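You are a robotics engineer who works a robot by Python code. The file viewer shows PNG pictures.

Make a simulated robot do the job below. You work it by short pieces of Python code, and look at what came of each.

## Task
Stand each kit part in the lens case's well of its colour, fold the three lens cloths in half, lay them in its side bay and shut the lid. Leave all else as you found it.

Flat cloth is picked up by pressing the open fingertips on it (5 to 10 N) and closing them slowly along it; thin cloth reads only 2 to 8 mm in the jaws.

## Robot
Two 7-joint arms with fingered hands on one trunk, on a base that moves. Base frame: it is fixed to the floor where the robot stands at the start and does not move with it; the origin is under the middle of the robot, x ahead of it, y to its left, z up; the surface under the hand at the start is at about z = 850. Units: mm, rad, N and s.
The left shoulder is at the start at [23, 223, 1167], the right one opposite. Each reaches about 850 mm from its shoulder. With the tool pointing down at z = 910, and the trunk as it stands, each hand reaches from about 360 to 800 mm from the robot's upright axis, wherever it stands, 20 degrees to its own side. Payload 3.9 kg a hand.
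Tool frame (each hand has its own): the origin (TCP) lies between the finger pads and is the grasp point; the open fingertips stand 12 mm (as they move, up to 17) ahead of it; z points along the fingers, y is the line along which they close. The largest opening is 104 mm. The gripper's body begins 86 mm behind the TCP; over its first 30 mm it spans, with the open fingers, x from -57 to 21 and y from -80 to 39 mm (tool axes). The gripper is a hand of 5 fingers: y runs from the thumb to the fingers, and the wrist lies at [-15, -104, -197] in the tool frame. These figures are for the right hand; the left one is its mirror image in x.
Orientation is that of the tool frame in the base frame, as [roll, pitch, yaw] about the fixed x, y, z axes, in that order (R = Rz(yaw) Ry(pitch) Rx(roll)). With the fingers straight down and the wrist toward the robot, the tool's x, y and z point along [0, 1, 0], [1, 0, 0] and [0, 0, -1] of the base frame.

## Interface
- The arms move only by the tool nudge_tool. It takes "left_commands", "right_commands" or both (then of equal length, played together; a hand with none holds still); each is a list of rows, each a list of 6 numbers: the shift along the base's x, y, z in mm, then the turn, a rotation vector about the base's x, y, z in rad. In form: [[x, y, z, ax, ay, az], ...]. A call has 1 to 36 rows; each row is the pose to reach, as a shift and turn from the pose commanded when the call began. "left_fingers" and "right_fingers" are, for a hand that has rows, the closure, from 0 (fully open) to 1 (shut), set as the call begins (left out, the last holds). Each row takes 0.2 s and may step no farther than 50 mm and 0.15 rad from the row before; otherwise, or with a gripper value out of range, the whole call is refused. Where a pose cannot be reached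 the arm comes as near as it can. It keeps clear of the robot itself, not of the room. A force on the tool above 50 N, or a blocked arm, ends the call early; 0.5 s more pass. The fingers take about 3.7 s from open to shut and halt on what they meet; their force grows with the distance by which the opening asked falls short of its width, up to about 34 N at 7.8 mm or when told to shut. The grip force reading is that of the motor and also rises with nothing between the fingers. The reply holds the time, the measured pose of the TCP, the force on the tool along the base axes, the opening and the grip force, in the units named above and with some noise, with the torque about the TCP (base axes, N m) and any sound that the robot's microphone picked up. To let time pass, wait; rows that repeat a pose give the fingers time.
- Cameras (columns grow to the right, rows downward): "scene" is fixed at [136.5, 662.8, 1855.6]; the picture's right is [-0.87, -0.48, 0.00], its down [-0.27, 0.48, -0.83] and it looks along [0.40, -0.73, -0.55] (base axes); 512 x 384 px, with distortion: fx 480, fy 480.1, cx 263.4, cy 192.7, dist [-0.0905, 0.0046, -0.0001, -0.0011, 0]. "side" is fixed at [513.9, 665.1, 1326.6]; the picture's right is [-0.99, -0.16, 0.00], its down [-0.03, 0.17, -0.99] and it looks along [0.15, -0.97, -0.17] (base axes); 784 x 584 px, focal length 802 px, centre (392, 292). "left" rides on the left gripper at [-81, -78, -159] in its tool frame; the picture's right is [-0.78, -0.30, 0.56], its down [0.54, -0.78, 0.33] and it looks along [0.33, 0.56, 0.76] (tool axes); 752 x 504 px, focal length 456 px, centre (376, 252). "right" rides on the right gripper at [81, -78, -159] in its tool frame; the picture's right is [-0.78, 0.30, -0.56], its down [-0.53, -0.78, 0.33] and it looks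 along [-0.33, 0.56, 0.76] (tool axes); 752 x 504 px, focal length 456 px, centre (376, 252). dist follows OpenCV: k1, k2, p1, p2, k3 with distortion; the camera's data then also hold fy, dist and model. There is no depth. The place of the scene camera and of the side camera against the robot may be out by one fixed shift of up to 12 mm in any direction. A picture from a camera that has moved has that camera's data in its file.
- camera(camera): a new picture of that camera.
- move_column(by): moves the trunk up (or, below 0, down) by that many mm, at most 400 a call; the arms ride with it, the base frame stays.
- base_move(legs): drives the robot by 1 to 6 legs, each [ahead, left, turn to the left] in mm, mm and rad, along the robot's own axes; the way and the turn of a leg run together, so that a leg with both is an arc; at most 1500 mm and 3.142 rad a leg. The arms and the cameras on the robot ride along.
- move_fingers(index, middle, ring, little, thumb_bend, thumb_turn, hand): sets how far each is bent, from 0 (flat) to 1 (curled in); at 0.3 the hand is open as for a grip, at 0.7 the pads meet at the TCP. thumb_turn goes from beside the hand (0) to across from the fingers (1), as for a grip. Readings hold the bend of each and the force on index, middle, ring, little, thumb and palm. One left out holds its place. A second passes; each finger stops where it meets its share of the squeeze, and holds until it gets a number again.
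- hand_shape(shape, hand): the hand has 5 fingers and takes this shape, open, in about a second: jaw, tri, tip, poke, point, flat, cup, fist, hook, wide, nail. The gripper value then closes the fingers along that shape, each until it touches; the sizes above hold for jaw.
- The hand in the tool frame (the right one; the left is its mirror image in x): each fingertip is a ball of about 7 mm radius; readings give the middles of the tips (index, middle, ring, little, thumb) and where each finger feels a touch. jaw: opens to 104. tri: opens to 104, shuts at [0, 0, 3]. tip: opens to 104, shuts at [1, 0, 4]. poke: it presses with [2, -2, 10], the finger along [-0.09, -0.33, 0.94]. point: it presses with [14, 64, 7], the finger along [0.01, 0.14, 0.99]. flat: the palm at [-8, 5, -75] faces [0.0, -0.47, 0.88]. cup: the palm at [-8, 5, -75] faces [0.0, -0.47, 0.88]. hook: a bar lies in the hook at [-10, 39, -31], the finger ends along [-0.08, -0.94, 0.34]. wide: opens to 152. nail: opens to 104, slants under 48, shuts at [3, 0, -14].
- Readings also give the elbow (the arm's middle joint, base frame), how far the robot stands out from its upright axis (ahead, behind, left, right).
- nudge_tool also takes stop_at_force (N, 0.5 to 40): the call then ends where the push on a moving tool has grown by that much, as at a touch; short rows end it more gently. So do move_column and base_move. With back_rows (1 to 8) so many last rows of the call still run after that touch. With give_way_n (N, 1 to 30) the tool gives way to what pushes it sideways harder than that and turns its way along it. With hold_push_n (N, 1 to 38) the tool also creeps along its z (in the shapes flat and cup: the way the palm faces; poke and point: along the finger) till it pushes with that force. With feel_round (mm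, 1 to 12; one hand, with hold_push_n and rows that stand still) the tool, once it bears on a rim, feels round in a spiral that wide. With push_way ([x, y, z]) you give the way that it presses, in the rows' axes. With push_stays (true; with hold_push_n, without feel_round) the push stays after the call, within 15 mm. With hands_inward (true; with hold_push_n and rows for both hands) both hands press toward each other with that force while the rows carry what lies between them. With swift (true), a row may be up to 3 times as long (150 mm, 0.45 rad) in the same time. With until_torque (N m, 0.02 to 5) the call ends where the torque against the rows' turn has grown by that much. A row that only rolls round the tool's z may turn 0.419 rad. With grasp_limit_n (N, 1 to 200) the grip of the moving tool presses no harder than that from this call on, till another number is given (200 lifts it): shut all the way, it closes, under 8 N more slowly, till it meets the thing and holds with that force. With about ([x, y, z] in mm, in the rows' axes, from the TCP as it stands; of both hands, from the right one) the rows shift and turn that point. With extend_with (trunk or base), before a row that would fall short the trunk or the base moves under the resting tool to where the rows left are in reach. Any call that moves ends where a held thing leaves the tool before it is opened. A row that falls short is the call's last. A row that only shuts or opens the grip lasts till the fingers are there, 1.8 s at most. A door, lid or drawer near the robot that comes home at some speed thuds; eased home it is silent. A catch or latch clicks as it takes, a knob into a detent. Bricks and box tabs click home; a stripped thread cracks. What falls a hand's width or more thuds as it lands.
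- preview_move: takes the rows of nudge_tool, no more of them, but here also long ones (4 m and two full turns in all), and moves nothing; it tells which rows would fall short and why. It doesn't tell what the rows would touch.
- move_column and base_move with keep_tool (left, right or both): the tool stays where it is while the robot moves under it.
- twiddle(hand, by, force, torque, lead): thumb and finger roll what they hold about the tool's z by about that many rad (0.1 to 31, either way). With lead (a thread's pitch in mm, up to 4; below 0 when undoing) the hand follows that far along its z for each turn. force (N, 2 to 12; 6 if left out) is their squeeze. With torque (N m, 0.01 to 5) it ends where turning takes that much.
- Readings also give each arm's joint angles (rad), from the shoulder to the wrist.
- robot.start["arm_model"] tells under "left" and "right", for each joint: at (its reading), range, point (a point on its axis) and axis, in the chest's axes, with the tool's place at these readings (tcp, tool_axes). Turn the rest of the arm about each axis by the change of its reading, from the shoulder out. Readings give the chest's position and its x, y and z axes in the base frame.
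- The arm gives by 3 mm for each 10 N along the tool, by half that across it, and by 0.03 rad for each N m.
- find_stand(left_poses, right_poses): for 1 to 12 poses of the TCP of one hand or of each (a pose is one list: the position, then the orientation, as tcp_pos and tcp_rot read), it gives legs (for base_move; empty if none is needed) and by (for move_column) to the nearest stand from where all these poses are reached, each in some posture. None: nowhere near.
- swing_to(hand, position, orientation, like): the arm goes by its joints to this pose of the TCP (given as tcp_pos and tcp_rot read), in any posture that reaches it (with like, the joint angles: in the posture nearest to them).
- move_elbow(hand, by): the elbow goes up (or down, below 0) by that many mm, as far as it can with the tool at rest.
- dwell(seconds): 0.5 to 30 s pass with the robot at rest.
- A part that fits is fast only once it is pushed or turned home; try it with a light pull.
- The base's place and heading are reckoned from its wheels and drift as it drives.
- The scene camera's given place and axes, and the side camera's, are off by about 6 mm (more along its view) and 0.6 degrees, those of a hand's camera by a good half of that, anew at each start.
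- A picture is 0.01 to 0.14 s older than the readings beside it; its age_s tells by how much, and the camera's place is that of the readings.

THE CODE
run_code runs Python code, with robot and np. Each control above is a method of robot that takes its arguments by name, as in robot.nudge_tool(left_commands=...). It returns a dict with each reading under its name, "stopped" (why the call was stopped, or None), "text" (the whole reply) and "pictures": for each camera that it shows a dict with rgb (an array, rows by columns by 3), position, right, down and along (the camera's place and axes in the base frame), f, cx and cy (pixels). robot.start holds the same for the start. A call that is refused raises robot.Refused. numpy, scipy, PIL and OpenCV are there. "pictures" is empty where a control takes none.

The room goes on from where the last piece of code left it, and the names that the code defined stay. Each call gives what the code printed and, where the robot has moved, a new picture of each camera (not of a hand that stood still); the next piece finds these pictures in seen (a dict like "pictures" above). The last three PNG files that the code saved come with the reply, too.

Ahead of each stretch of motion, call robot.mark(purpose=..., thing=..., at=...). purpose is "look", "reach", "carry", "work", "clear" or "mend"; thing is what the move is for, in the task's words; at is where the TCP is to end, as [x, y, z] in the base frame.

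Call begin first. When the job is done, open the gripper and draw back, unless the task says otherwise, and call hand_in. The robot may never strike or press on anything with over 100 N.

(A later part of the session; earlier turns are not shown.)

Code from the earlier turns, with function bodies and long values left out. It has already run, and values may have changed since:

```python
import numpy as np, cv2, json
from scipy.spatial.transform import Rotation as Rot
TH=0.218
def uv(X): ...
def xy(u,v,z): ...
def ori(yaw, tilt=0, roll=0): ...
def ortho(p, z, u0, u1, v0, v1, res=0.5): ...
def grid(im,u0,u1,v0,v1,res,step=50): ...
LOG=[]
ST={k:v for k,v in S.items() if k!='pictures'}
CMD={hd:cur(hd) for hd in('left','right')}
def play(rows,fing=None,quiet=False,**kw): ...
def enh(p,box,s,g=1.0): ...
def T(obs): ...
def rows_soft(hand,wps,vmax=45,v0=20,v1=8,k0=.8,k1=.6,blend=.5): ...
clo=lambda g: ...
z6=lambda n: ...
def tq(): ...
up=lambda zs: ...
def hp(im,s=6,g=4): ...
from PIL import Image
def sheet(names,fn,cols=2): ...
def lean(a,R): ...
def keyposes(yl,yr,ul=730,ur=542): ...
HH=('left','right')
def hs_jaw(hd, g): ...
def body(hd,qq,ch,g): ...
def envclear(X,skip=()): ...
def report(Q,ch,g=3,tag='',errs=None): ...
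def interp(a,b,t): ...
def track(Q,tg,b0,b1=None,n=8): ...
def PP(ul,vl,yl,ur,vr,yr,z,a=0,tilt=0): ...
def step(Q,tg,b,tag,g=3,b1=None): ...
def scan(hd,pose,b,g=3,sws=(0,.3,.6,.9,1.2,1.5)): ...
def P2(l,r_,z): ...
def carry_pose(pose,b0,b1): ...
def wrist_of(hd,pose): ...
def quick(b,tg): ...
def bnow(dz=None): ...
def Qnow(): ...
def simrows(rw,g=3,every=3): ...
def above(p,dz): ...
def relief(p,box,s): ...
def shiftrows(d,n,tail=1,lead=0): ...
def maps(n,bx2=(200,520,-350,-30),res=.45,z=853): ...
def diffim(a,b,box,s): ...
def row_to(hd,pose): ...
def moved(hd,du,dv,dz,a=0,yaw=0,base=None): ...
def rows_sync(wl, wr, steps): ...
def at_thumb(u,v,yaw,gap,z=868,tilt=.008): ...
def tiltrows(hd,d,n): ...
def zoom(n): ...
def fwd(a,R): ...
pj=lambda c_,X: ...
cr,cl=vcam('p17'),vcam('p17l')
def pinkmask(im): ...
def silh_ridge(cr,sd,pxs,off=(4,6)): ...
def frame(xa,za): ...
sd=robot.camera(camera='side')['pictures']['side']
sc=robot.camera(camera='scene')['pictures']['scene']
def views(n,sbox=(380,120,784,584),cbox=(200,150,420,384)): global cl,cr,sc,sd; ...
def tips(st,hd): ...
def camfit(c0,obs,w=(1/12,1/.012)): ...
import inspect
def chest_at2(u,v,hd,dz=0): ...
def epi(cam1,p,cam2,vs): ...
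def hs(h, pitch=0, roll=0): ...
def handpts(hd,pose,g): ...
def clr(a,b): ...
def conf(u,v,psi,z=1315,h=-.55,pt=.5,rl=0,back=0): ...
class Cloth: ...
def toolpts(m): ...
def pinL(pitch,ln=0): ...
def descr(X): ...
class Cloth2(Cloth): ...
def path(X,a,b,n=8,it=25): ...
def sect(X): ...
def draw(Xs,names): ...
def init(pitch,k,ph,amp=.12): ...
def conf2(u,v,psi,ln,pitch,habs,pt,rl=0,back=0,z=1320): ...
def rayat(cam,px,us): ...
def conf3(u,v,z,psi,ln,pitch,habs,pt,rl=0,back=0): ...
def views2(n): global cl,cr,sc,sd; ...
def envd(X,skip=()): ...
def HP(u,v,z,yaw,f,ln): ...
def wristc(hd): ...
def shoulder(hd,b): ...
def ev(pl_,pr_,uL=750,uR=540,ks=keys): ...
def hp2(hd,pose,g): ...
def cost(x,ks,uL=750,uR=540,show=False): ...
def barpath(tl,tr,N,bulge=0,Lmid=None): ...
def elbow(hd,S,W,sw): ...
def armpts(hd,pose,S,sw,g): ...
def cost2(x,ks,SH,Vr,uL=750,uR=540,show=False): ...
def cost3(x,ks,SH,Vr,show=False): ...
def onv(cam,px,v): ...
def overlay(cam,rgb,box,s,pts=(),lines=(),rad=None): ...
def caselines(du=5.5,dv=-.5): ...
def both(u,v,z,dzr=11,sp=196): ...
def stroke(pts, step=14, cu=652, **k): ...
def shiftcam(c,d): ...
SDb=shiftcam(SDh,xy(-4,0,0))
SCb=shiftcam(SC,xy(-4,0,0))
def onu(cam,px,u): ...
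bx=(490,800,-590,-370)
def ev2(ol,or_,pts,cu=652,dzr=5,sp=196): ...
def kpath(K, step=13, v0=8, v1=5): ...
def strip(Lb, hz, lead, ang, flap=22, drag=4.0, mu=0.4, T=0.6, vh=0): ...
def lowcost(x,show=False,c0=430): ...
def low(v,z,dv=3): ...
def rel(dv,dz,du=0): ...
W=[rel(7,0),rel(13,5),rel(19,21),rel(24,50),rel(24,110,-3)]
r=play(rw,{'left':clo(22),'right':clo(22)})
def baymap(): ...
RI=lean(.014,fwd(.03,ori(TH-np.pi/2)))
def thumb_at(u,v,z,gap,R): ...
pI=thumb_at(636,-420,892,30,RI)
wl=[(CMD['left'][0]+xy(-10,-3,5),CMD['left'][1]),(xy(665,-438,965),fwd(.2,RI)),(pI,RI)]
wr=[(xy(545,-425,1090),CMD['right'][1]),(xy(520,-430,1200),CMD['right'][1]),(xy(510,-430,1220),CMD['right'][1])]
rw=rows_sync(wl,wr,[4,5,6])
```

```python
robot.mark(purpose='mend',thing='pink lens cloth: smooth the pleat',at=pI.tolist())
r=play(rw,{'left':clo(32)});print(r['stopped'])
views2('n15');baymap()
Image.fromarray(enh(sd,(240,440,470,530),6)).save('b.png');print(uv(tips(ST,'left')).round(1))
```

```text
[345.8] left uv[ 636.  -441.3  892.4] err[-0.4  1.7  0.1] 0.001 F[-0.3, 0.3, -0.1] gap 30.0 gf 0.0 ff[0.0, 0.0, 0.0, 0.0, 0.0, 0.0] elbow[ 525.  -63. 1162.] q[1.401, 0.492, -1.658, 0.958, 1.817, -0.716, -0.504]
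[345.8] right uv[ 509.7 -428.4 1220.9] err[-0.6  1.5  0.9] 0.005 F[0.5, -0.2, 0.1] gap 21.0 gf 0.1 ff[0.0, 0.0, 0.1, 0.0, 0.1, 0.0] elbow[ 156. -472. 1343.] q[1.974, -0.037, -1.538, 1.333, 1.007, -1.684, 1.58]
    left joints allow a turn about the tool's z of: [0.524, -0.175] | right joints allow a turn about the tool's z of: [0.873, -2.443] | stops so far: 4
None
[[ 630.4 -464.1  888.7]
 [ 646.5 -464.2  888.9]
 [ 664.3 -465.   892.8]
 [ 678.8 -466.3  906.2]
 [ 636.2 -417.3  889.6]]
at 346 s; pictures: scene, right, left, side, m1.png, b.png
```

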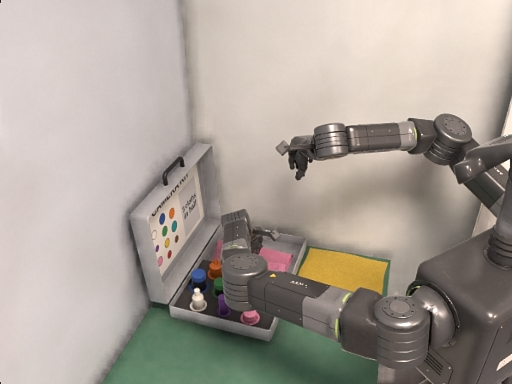

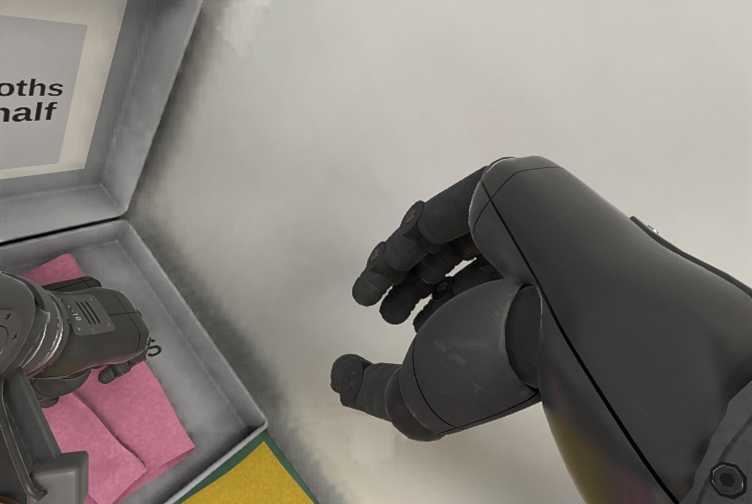

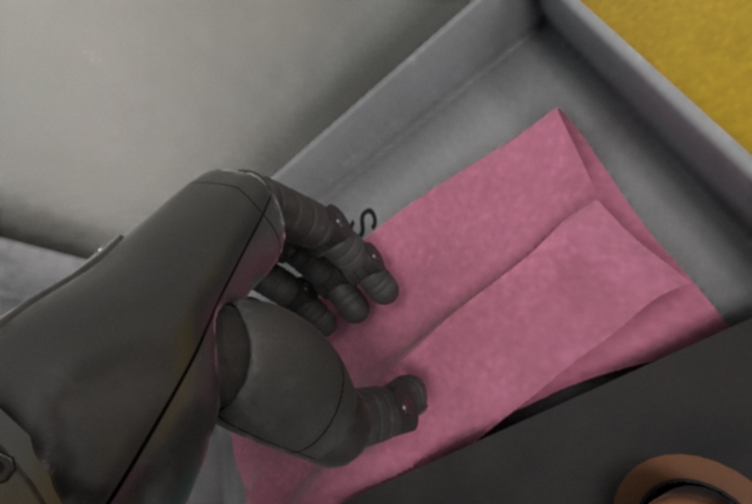

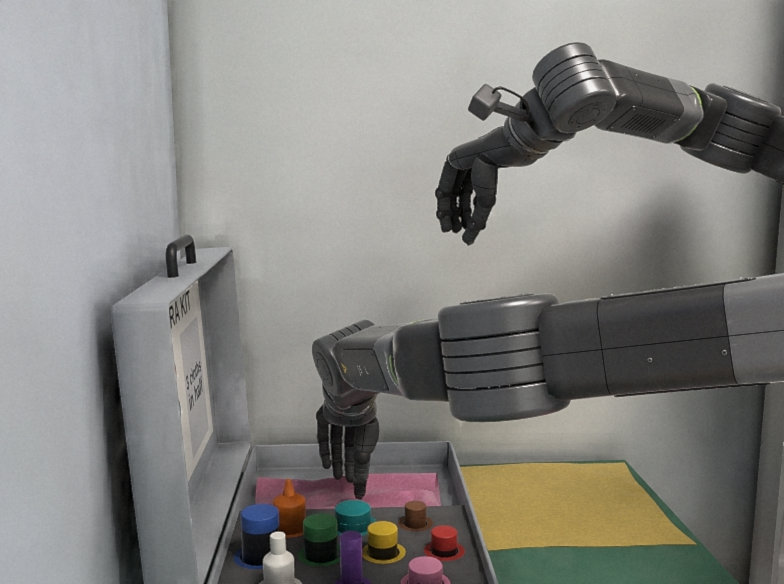

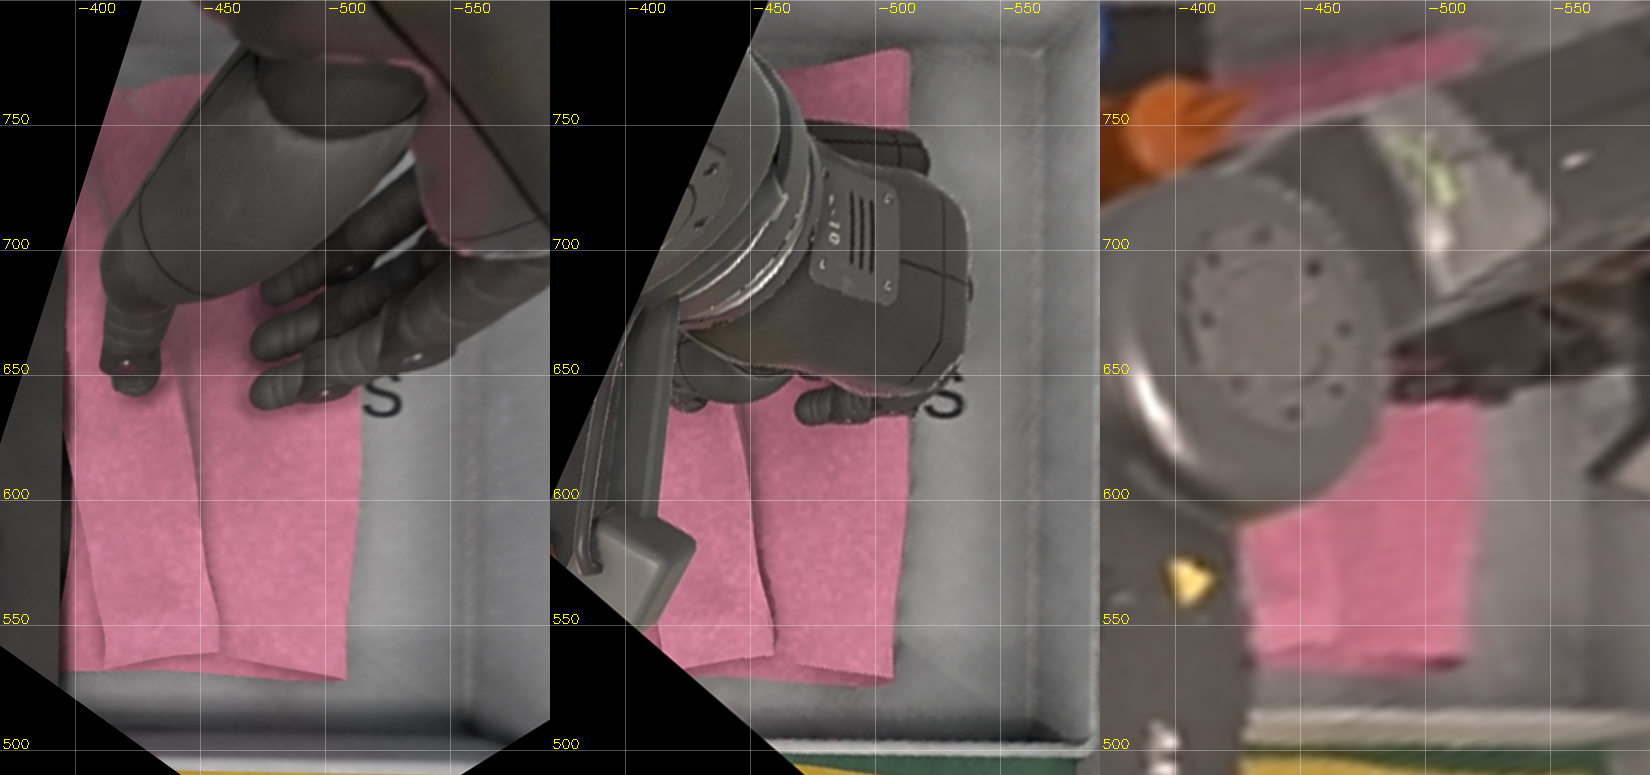

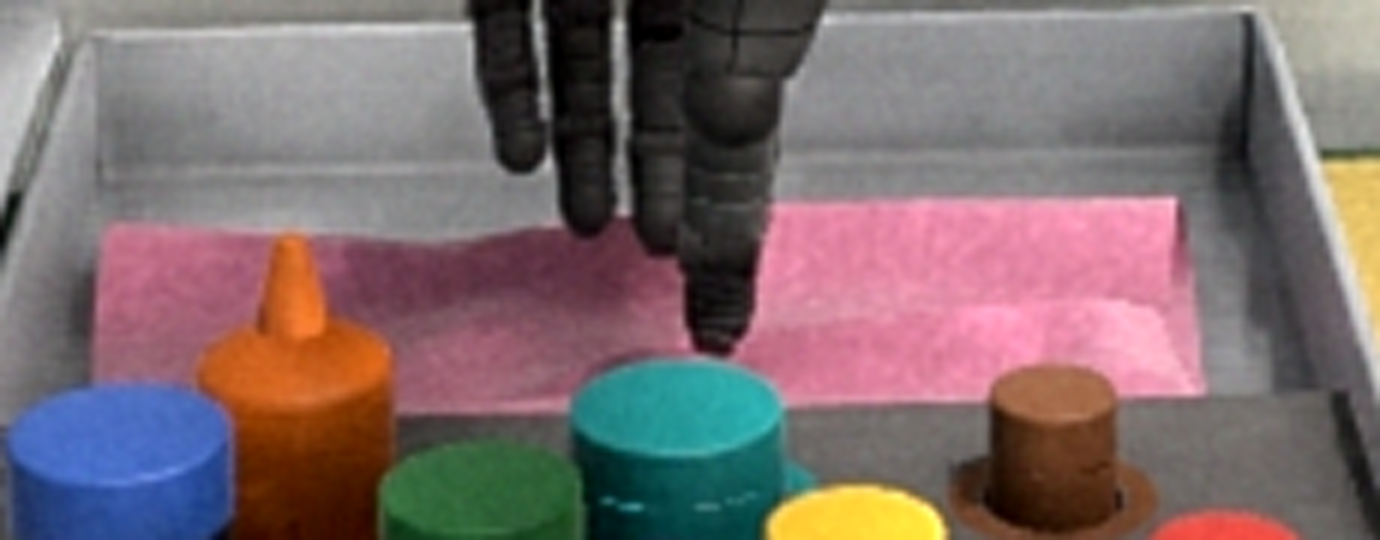

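```python
p0=CMD['left'][0]
rw={'left':rows_soft('left',[(xy(608,-443,887),RI,8),(xy(606,-443,866),RI)],vmax=10,v0=8,v1=3,k1=.25)}
robot.mark(purpose='mend',thing='pink lens cloth: smooth the pleat',at=xy(606,-457,870).tolist())
r=play(rw,stop_at_force=2.5);print(r['stopped']);tq()
views2('n16');Image.fromarray(enh(cl,(300,60,752,504),2)).save('a.png')
```

```text
[348.4] left uv[ 606.7 -441.   871.8] err[0.2 2.1 5.8] 0.003 F[-0.3, 0.4, 1.4] gap 30.6 gf 0.0 ff[0.1, 0.1, 0.0, 0.0, 0.1, 0.1] elbow[ 526.  -57. 1160.] q[1.398, 0.508, -1.735, 1.077, 1.747, -0.628, -0.368]
    left joints allow a turn about the tool's z of: [0.698, 0.0] | stops so far: 4 | stopped in row 7 (left hand): the force on the tool changed by as much as was asked; the commanded pose now lies on the row's line, as far along as the tool got
stopped in row 7 (left hand): the force on the tool changed by as much as was asked; the commanded pose now lies on the row's line, as far along as the tool got
left torque in tool [-0.    0.01 -0.03] F [-0.2 -0.4 -1.4]
right torque in tool [ 0.03 -0.07  0.02] F [0.3 0.4 0.2]
at 348 s; pictures: scene, left, side, a.png
```

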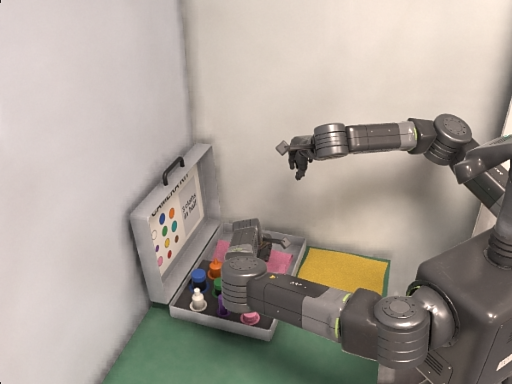

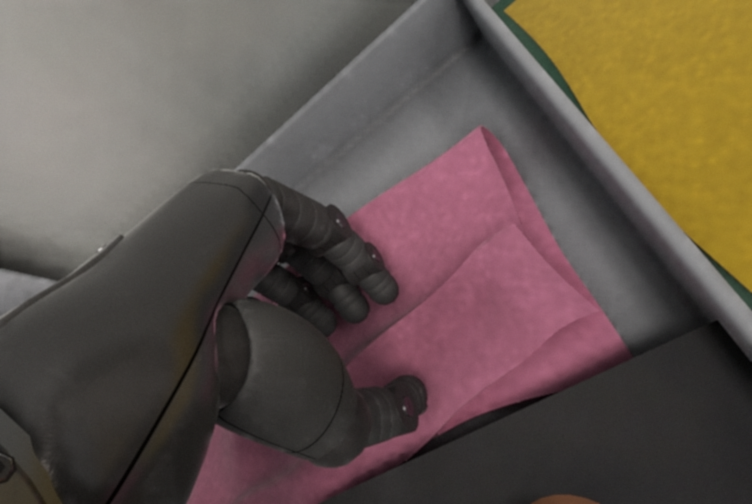

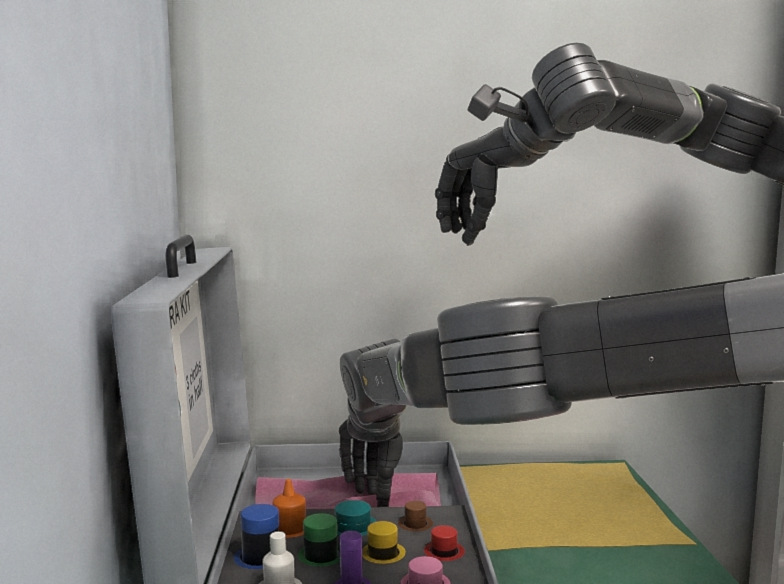

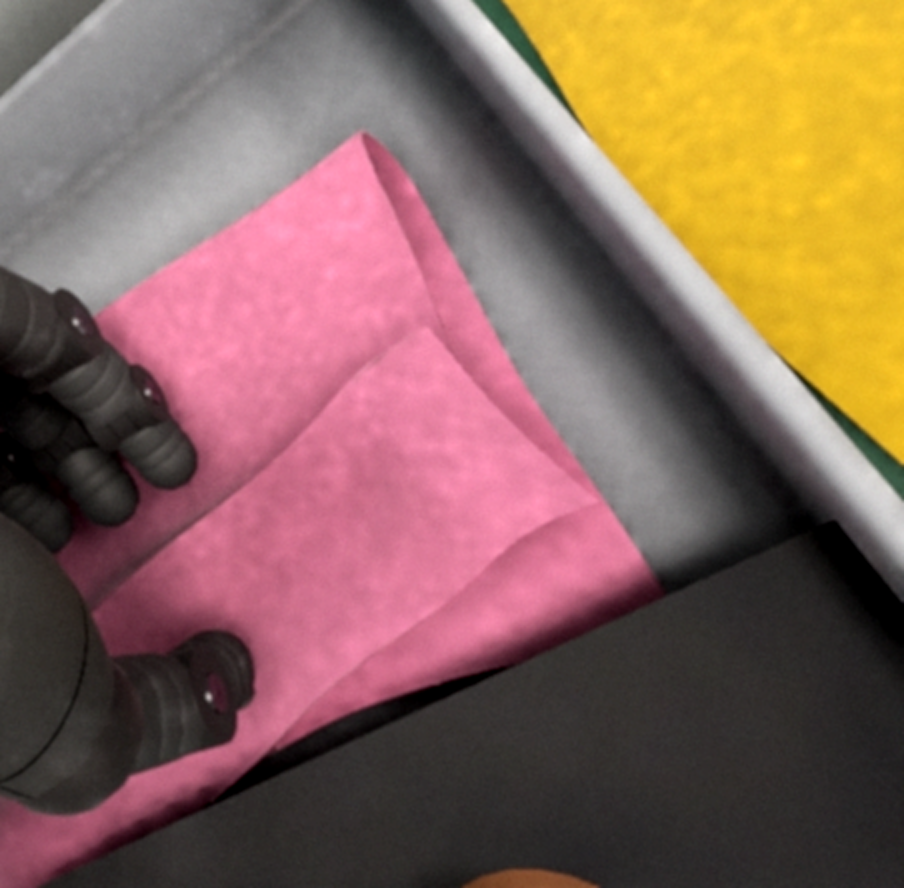

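```python
rw={'left':np.array([np.r_[xy(0,-12,0)*t,0,0,0] for t in (.22,.45,.68,.9,1,1)])}
r=play(rw,{'left':clo(55)},hold_push_n=3);tq()
views2('n17');Image.fromarray(enh(cl,(300,60,752,504),2)).save('a.png');baymap()
Image.fromarray(enh(sd,(240,440,470,530),6)).save('b.png')
```

```text
[350.1] left uv[ 606.4 -453.8  870.6] err[-0.1 -0.8 -1.2] 0.003 F[-0.6, -0.6, 2.7] gap 35.7 gf 2.8 ff[0.1, 0.1, 0.0, 0.1, 0.1, 0.0] elbow[ 521.  -70. 1156.] q[1.388, 0.464, -1.717, 1.014, 1.759, -0.639, -0.394]
    left joints allow a turn about the tool's z of: [0.524, 0.0] | stops so far: 4
left torque in tool [ 0.03  0.1  -0.07] F [-0.6  0.5 -2.7]
right torque in tool [ 0.04 -0.05  0.02] F [ 0.3  0.3 -0. ]
at 350 s; pictures: scene, left, side, a.png, m1.png, b.png
```

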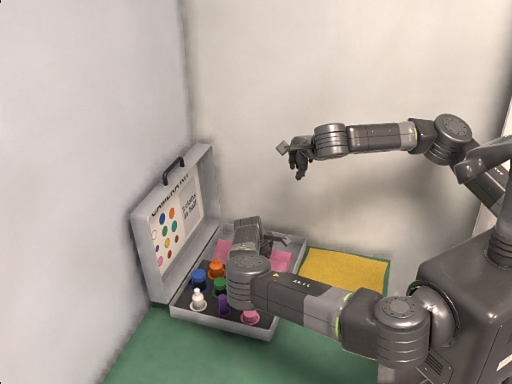

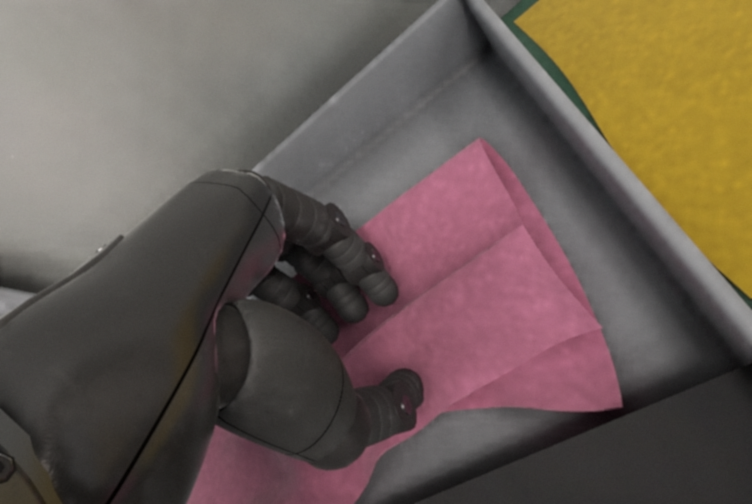

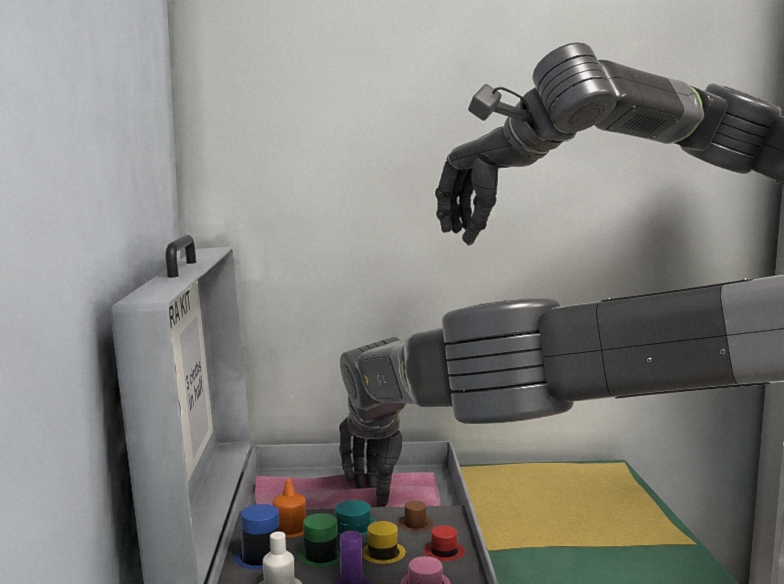

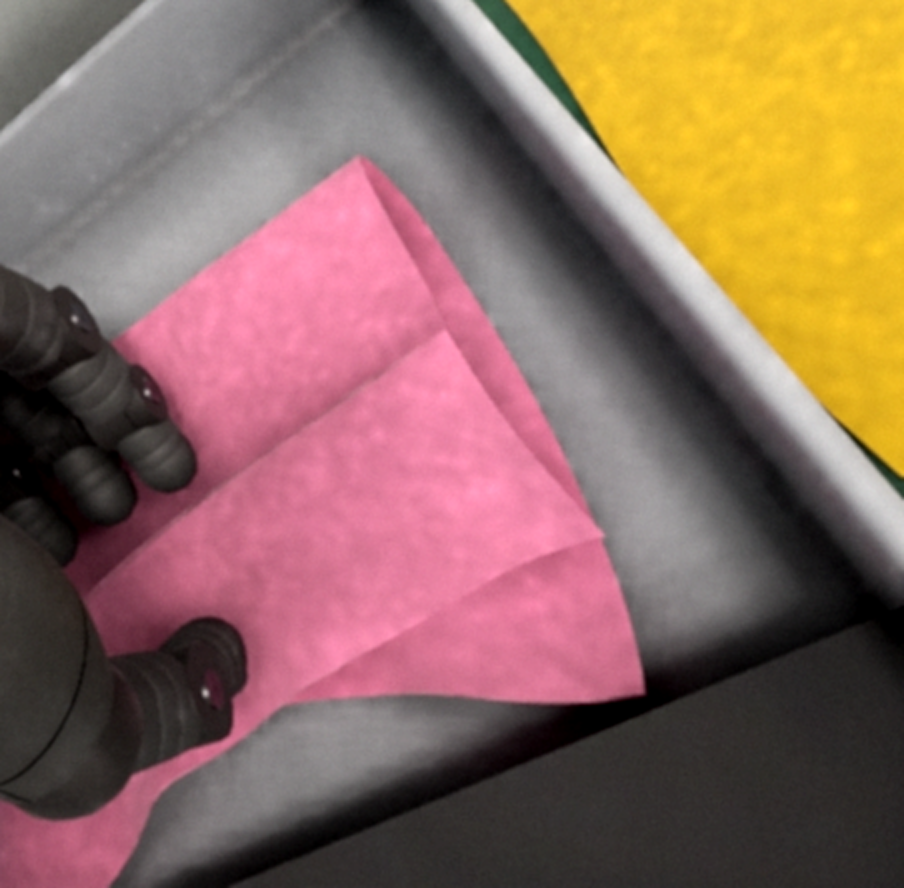

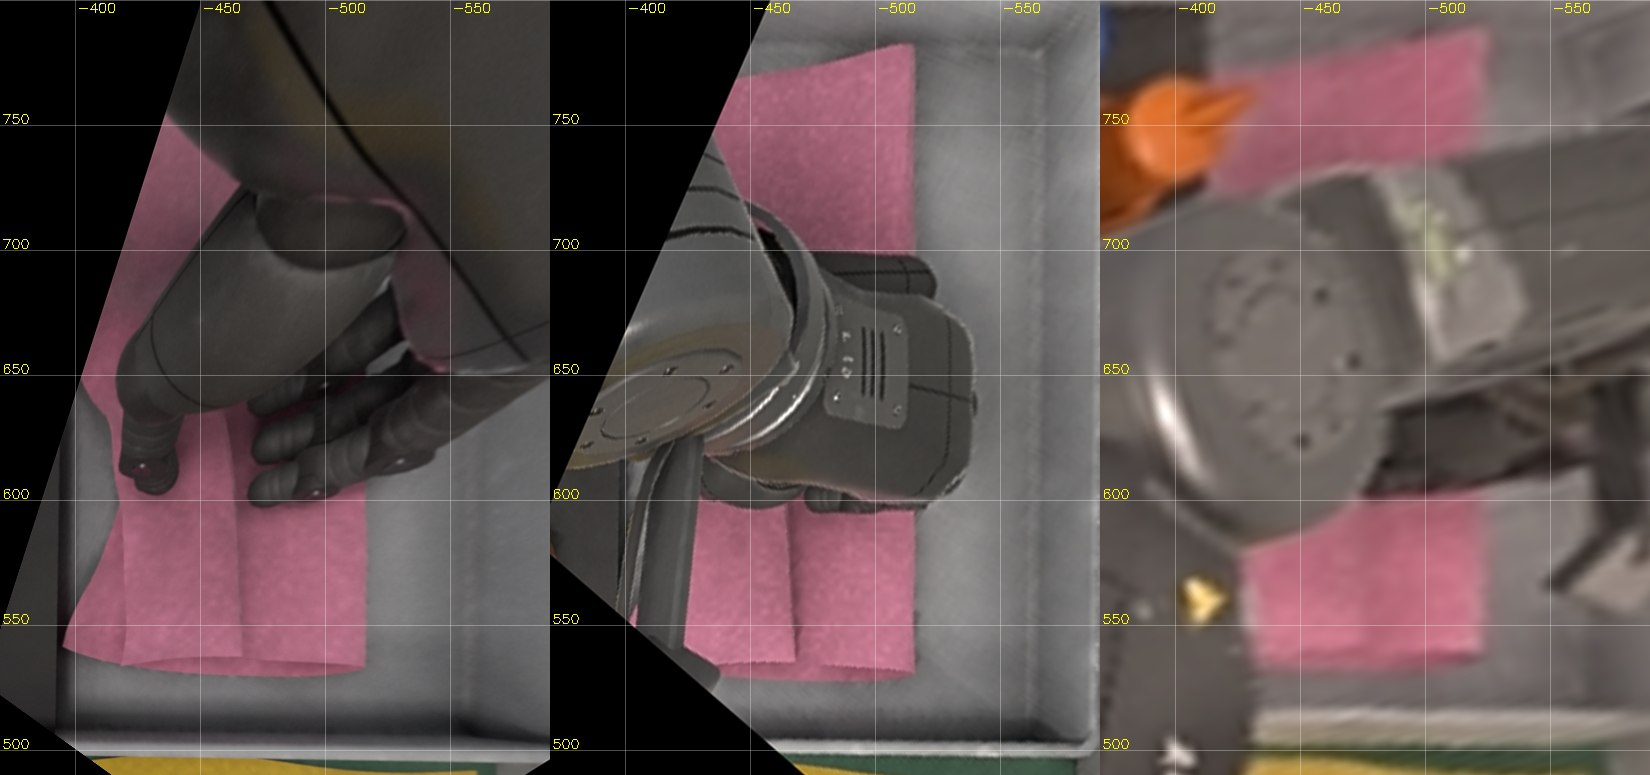

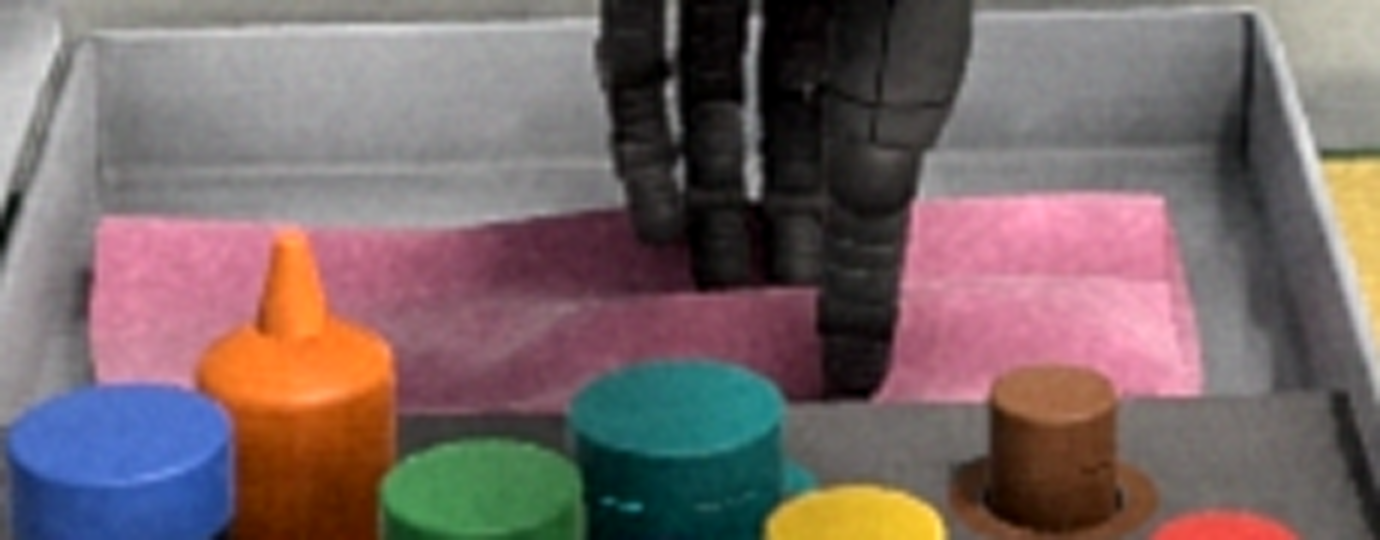

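```python
rw={'left':np.array([np.r_[xy(0,15,0)*t,0,0,0] for t in (.2,.45,.7,.9,1)])}
r=play(rw,{'left':clo(34)},hold_push_n=2.5)
p0=CMD['left'][0]
rw={'left':rows_soft('left',[(p0+xy(0,2,12),RI,6),(p0+xy(0,10,110),RI)],vmax=30,v0=5)}
robot.mark(purpose='clear',thing='pink lens cloth',at=(p0+xy(0,10,110)).tolist())
r=play(rw)
views2('n18');baymap()
Image.fromarray(enh(sd,(240,440,470,530),6)).save('b.png')
```

```text
[351.7] left uv[ 605.7 -439.2  871.4] err[-0.6 -0.5  0.8] 0.002 F[-0.3, -0.5, 2.5] gap 34.2 gf 0.1 ff[0.1, 0.1, 0.1, 0.0, 0.0, 0.0] elbow[ 527.  -54. 1159.] q[1.395, 0.517, -1.726, 1.087, 1.733, -0.63, -0.361]
    left joints allow a turn about the tool's z of: [0.698, 0.0] | stops so far: 4
[353.3] left uv[ 606.1 -428.6  980.3] err[ 0.3  0.6 -1.1] 0.002 F[-0.5, -0.3, -0.4] gap 34.5 gf 0.1 ff[0.0, 0.0, 0.0, 0.1, 0.0, 0.0] elbow[ 538.  -29. 1216.] q[1.585, 0.609, -1.705, 1.251, 1.733, -0.791, -0.246]
    left joints allow a turn about the tool's z of: [0.873, -1.222] | stops so far: 4
at 353 s; pictures: scene, left, side, m1.png, b.png
```

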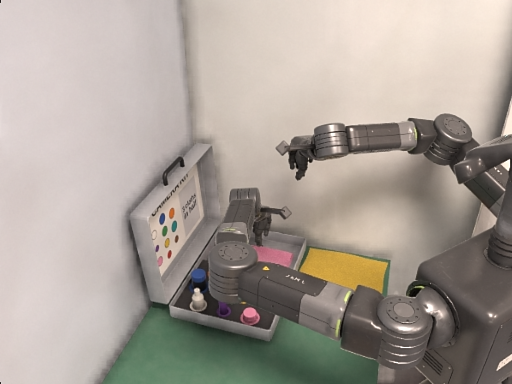

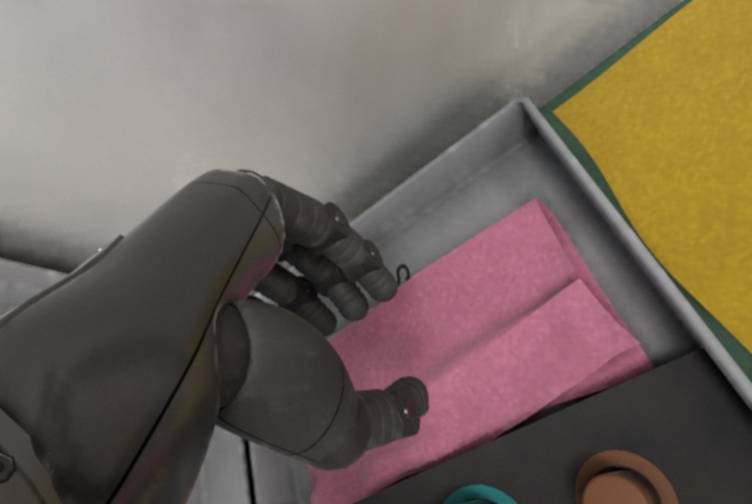

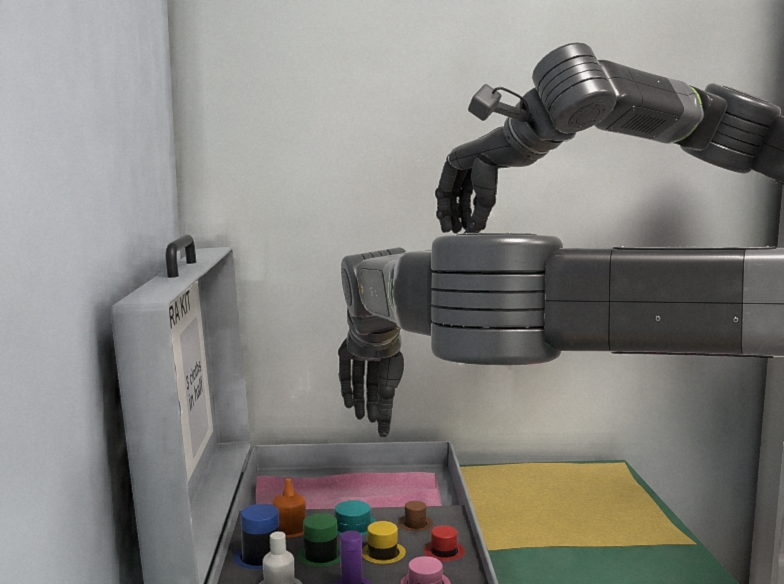

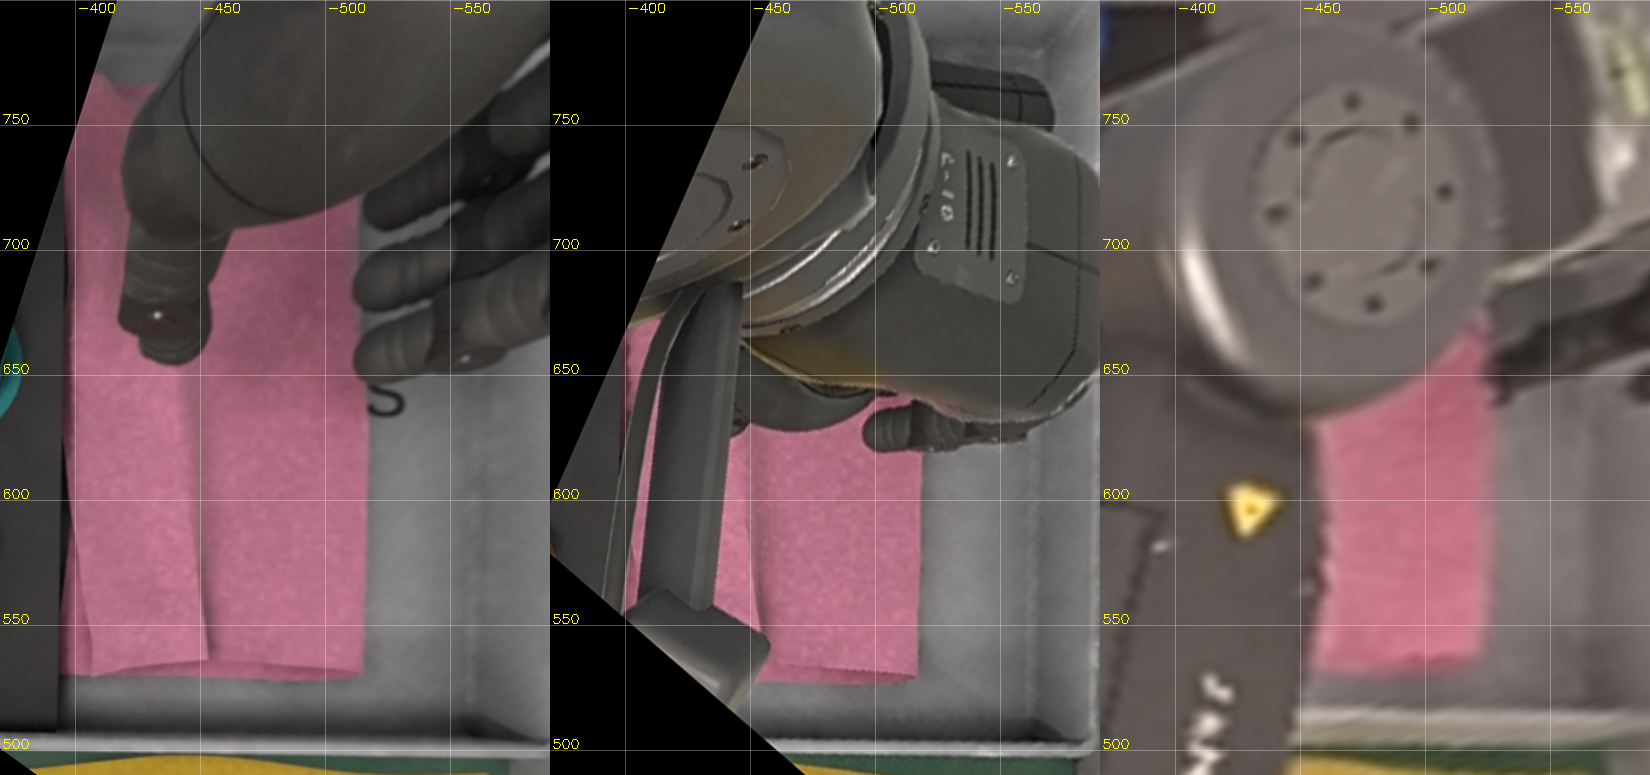

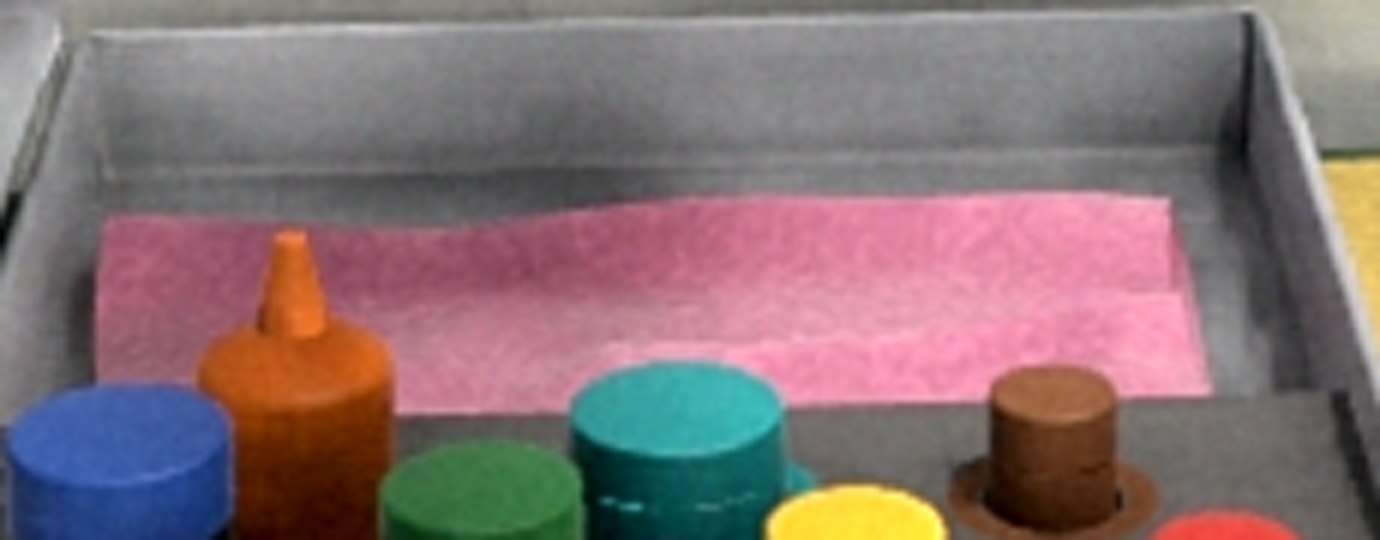

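```python
for L in LOG:
    if 225<L['clock']<284 and 'left_tcp_pos' in L:
        o=[]
        for hd in HH:
            R=Rot.from_euler('xyz',L[hd+'_tcp_rot']).as_matrix()
            o.append(f"{hd[0]} {uv(np.array(L[hd+'_tcp_pos'])).round().astype(int)} y{uv(R[:,1]).round(1)} z{uv(R[:,2]).round(1)} g{L[hd+'_finger_gap']:.0f}")
        print(L['clock'],' | '.join(o))
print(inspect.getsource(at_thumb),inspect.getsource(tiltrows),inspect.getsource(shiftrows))
```

```text
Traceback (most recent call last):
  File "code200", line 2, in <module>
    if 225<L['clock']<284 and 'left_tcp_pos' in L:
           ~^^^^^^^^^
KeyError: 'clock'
at 353 s; pictures: none, as the robot has not moved
```

```python
for L in LOG:
    if 195<L.get('clock',0)<284 and 'left_tcp_pos' in L:
        o=[]
        for hd in HH:
            R=Rot.from_euler('xyz',L[hd+'_tcp_rot']).as_matrix()
            o.append(f"{hd[0]} {uv(np.array(L[hd+'_tcp_pos'])).round().astype(int)} y{uv(R[:,1]).round(1)} z{uv(R[:,2]).round(1)} g{L[hd+'_finger_gap']:.0f} F{L[hd+'_contact_force'][2]:.0f}")
        print(L['clock'],' | '.join(o))
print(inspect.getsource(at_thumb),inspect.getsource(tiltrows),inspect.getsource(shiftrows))
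```

```text
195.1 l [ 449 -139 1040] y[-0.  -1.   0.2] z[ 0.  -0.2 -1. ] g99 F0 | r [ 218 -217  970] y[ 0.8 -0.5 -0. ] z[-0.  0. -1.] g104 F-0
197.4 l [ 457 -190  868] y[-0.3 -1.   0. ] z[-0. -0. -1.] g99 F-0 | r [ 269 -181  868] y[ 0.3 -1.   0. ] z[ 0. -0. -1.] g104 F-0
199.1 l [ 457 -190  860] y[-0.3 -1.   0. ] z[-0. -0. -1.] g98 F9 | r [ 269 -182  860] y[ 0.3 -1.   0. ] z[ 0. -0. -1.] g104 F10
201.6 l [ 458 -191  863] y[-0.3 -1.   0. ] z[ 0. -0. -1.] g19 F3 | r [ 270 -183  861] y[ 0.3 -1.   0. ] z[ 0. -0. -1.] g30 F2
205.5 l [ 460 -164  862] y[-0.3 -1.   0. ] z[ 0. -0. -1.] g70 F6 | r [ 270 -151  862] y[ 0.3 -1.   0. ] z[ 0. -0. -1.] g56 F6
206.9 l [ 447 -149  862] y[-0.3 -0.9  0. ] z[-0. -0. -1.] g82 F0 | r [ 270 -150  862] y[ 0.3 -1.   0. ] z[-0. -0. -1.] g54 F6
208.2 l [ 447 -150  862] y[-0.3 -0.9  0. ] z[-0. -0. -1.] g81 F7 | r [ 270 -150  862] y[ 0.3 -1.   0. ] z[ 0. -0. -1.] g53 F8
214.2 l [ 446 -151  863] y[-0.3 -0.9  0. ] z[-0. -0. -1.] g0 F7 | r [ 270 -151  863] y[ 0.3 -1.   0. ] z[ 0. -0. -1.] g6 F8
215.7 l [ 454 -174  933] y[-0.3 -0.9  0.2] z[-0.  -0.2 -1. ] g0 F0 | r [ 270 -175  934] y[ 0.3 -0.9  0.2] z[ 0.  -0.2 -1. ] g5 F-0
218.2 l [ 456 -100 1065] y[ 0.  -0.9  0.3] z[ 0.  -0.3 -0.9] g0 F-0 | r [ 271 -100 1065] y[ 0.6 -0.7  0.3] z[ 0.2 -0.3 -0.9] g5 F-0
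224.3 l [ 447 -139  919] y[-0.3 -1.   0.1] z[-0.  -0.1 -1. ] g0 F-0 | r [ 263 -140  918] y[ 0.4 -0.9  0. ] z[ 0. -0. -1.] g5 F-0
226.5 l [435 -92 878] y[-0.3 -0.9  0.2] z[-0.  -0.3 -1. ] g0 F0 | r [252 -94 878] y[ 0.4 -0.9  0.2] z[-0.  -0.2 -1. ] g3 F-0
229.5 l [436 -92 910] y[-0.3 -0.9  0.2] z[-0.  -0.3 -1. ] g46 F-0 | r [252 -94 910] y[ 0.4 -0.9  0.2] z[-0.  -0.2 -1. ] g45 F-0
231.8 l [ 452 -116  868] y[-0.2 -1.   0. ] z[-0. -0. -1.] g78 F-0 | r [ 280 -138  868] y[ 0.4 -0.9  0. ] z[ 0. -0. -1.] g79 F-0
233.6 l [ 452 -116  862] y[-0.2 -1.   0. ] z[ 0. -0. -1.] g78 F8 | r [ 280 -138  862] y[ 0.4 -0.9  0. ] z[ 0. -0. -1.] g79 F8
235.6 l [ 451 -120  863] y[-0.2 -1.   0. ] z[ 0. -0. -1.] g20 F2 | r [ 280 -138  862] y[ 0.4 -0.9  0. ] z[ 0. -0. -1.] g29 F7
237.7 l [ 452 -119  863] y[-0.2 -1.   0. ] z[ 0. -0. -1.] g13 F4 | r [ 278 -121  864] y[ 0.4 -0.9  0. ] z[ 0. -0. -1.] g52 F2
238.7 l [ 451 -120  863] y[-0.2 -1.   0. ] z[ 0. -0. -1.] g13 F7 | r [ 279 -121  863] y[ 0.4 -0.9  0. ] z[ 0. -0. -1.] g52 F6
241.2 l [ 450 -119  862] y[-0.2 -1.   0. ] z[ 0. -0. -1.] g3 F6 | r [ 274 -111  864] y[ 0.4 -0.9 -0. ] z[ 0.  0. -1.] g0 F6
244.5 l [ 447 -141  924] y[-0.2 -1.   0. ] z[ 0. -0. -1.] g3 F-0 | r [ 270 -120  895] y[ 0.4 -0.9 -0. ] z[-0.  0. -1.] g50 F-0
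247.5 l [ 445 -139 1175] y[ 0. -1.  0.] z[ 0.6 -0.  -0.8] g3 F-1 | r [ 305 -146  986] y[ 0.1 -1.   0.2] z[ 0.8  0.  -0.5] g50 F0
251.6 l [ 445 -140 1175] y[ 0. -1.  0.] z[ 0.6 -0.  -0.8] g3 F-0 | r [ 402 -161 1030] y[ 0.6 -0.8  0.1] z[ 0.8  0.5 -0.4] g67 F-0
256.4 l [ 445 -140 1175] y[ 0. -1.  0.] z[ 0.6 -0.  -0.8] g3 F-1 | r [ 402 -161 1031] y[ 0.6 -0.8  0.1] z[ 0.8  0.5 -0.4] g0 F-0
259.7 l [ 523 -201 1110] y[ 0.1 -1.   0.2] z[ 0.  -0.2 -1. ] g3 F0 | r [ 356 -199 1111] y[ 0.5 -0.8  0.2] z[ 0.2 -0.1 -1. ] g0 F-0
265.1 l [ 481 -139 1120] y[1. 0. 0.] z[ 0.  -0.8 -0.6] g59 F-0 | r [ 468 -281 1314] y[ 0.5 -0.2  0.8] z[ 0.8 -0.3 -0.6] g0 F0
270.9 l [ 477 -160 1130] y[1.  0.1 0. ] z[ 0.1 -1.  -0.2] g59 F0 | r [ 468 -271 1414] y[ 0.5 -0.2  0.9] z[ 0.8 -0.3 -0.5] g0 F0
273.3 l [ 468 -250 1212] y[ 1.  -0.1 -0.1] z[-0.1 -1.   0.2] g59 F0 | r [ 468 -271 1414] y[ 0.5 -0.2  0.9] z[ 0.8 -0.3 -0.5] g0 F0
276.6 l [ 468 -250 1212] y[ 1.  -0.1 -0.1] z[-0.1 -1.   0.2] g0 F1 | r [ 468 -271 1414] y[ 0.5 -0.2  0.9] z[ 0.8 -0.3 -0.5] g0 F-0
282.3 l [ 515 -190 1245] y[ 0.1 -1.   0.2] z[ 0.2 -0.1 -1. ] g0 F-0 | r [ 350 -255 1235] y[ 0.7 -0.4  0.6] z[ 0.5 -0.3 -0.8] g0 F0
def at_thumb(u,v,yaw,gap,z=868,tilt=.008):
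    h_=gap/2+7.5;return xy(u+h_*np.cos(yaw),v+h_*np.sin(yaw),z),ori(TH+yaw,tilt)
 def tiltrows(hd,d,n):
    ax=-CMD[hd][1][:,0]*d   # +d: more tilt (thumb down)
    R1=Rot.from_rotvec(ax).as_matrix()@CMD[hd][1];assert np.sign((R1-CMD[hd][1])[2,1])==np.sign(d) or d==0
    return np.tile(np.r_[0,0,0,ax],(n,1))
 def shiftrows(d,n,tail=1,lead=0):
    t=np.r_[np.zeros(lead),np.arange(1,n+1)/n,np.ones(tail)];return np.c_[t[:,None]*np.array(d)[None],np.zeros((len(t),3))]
at 353 s; pictures: none, as the robot has not moved
```

```python
for L in LOG:
    if L.get('clock',0) in(197.4,265.1,273.3,282.3): print(L['clock'],L['left_joint angles'],L['right_joint angles'])
a=grid(ortho(SDb|{'rgb':sd['rgb']},852,200,540,-610,-290,.5),200,540,-610,-290,.5);b_=grid(ortho(SCb|{'rgb':sc['rgb']},852,200,540,-610,-290,.5),200,540,-610,-290,.5)
Image.fromarray(np.hstack([a,b_])).save('m1.png')
PK=(-75,135,-.753,51)
def trackb(Q,tg,b,n=8,show=True,g=50):
    for k in range(1,n+1): pass
    return track(Q,tg,b,None,n)
Q0=Qnow()
for yaw in(-.4,-.8,-1.2):
    tg={'right':(xy(310,-410,880),ori(TH+yaw,.012)),'left':(xy(480,-90,1120),frame((0,-.5,-.85),(0,-.85,-.5)) )}
    tg['left']=(xy(480,-90,1120),lean(.9,ori(TH)))
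    Q,E=track(Q0,tg,PK);report(Q,chest_at2(*PK),104,f'yaw{yaw}',E)
```

```text
197.4 [1.033, 0.309, -0.785, 0.869, 1.283, -1.155, -0.857] [0.927, 0.099, -1.251, 1.559, 0.227, -1.885, 1.669]
265.1 [0.731, 0.384, -0.318, 1.944, 0.236, -1.417, 1.578] [1.852, 0.253, -1.573, 1.288, 0.365, -0.656, 1.381]
273.3 [0.771, 0.22, -0.387, 1.663, 0.105, -0.665, 2.08] [1.976, 0.202, -1.531, 1.18, 0.442, -0.62, 1.328]
282.3 [1.796, 0.483, -1.223, 0.991, 1.511, -1.223, -0.241] [1.937, 0.41, -1.648, 1.782, 0.618, -1.216, 1.471]
yaw-0.4 self 230 (16,36)
      l [ 1.48  1.08 -1.39  2.07  0.66 -1.09  2.25] sw1.48 el [ 406.  374. 1201.] hand 218left#8 arm 305table#4 err 0
      r [ 1.4   0.44 -1.71  1.07  1.24 -0.68  0.46] sw1.68 el [ -81. -331. 1159.] hand 114rwall#14 arm 92cab#2 err 0
yaw-0.8 self 198 (16,36)
      l [ 1.48  1.08 -1.39  2.07  0.66 -1.09  2.25] sw1.48 el [ 406.  374. 1201.] hand 218left#8 arm 305table#4 err 0
      r [ 1.43  0.39 -1.77  1.12  0.94 -0.88  1.1 ] sw1.72 el [ -64. -324. 1166.] hand 102rwall#13 arm 101cab#4 err 0
yaw-1.2 self 189 (16,36)
      l [ 1.48  1.08 -1.39  2.07  0.66 -1.09  2.25] sw1.48 el [ 406.  374. 1201.] hand 218left#8 arm 305table#4 err 0
      r [ 1.43  0.28 -1.77  1.04  0.87 -1.13  1.49] sw1.72 el [ -33. -305. 1163.] hand 102rwall#13 arm 120cab#4 err 0
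at 353 s; pictures: m1.png
```

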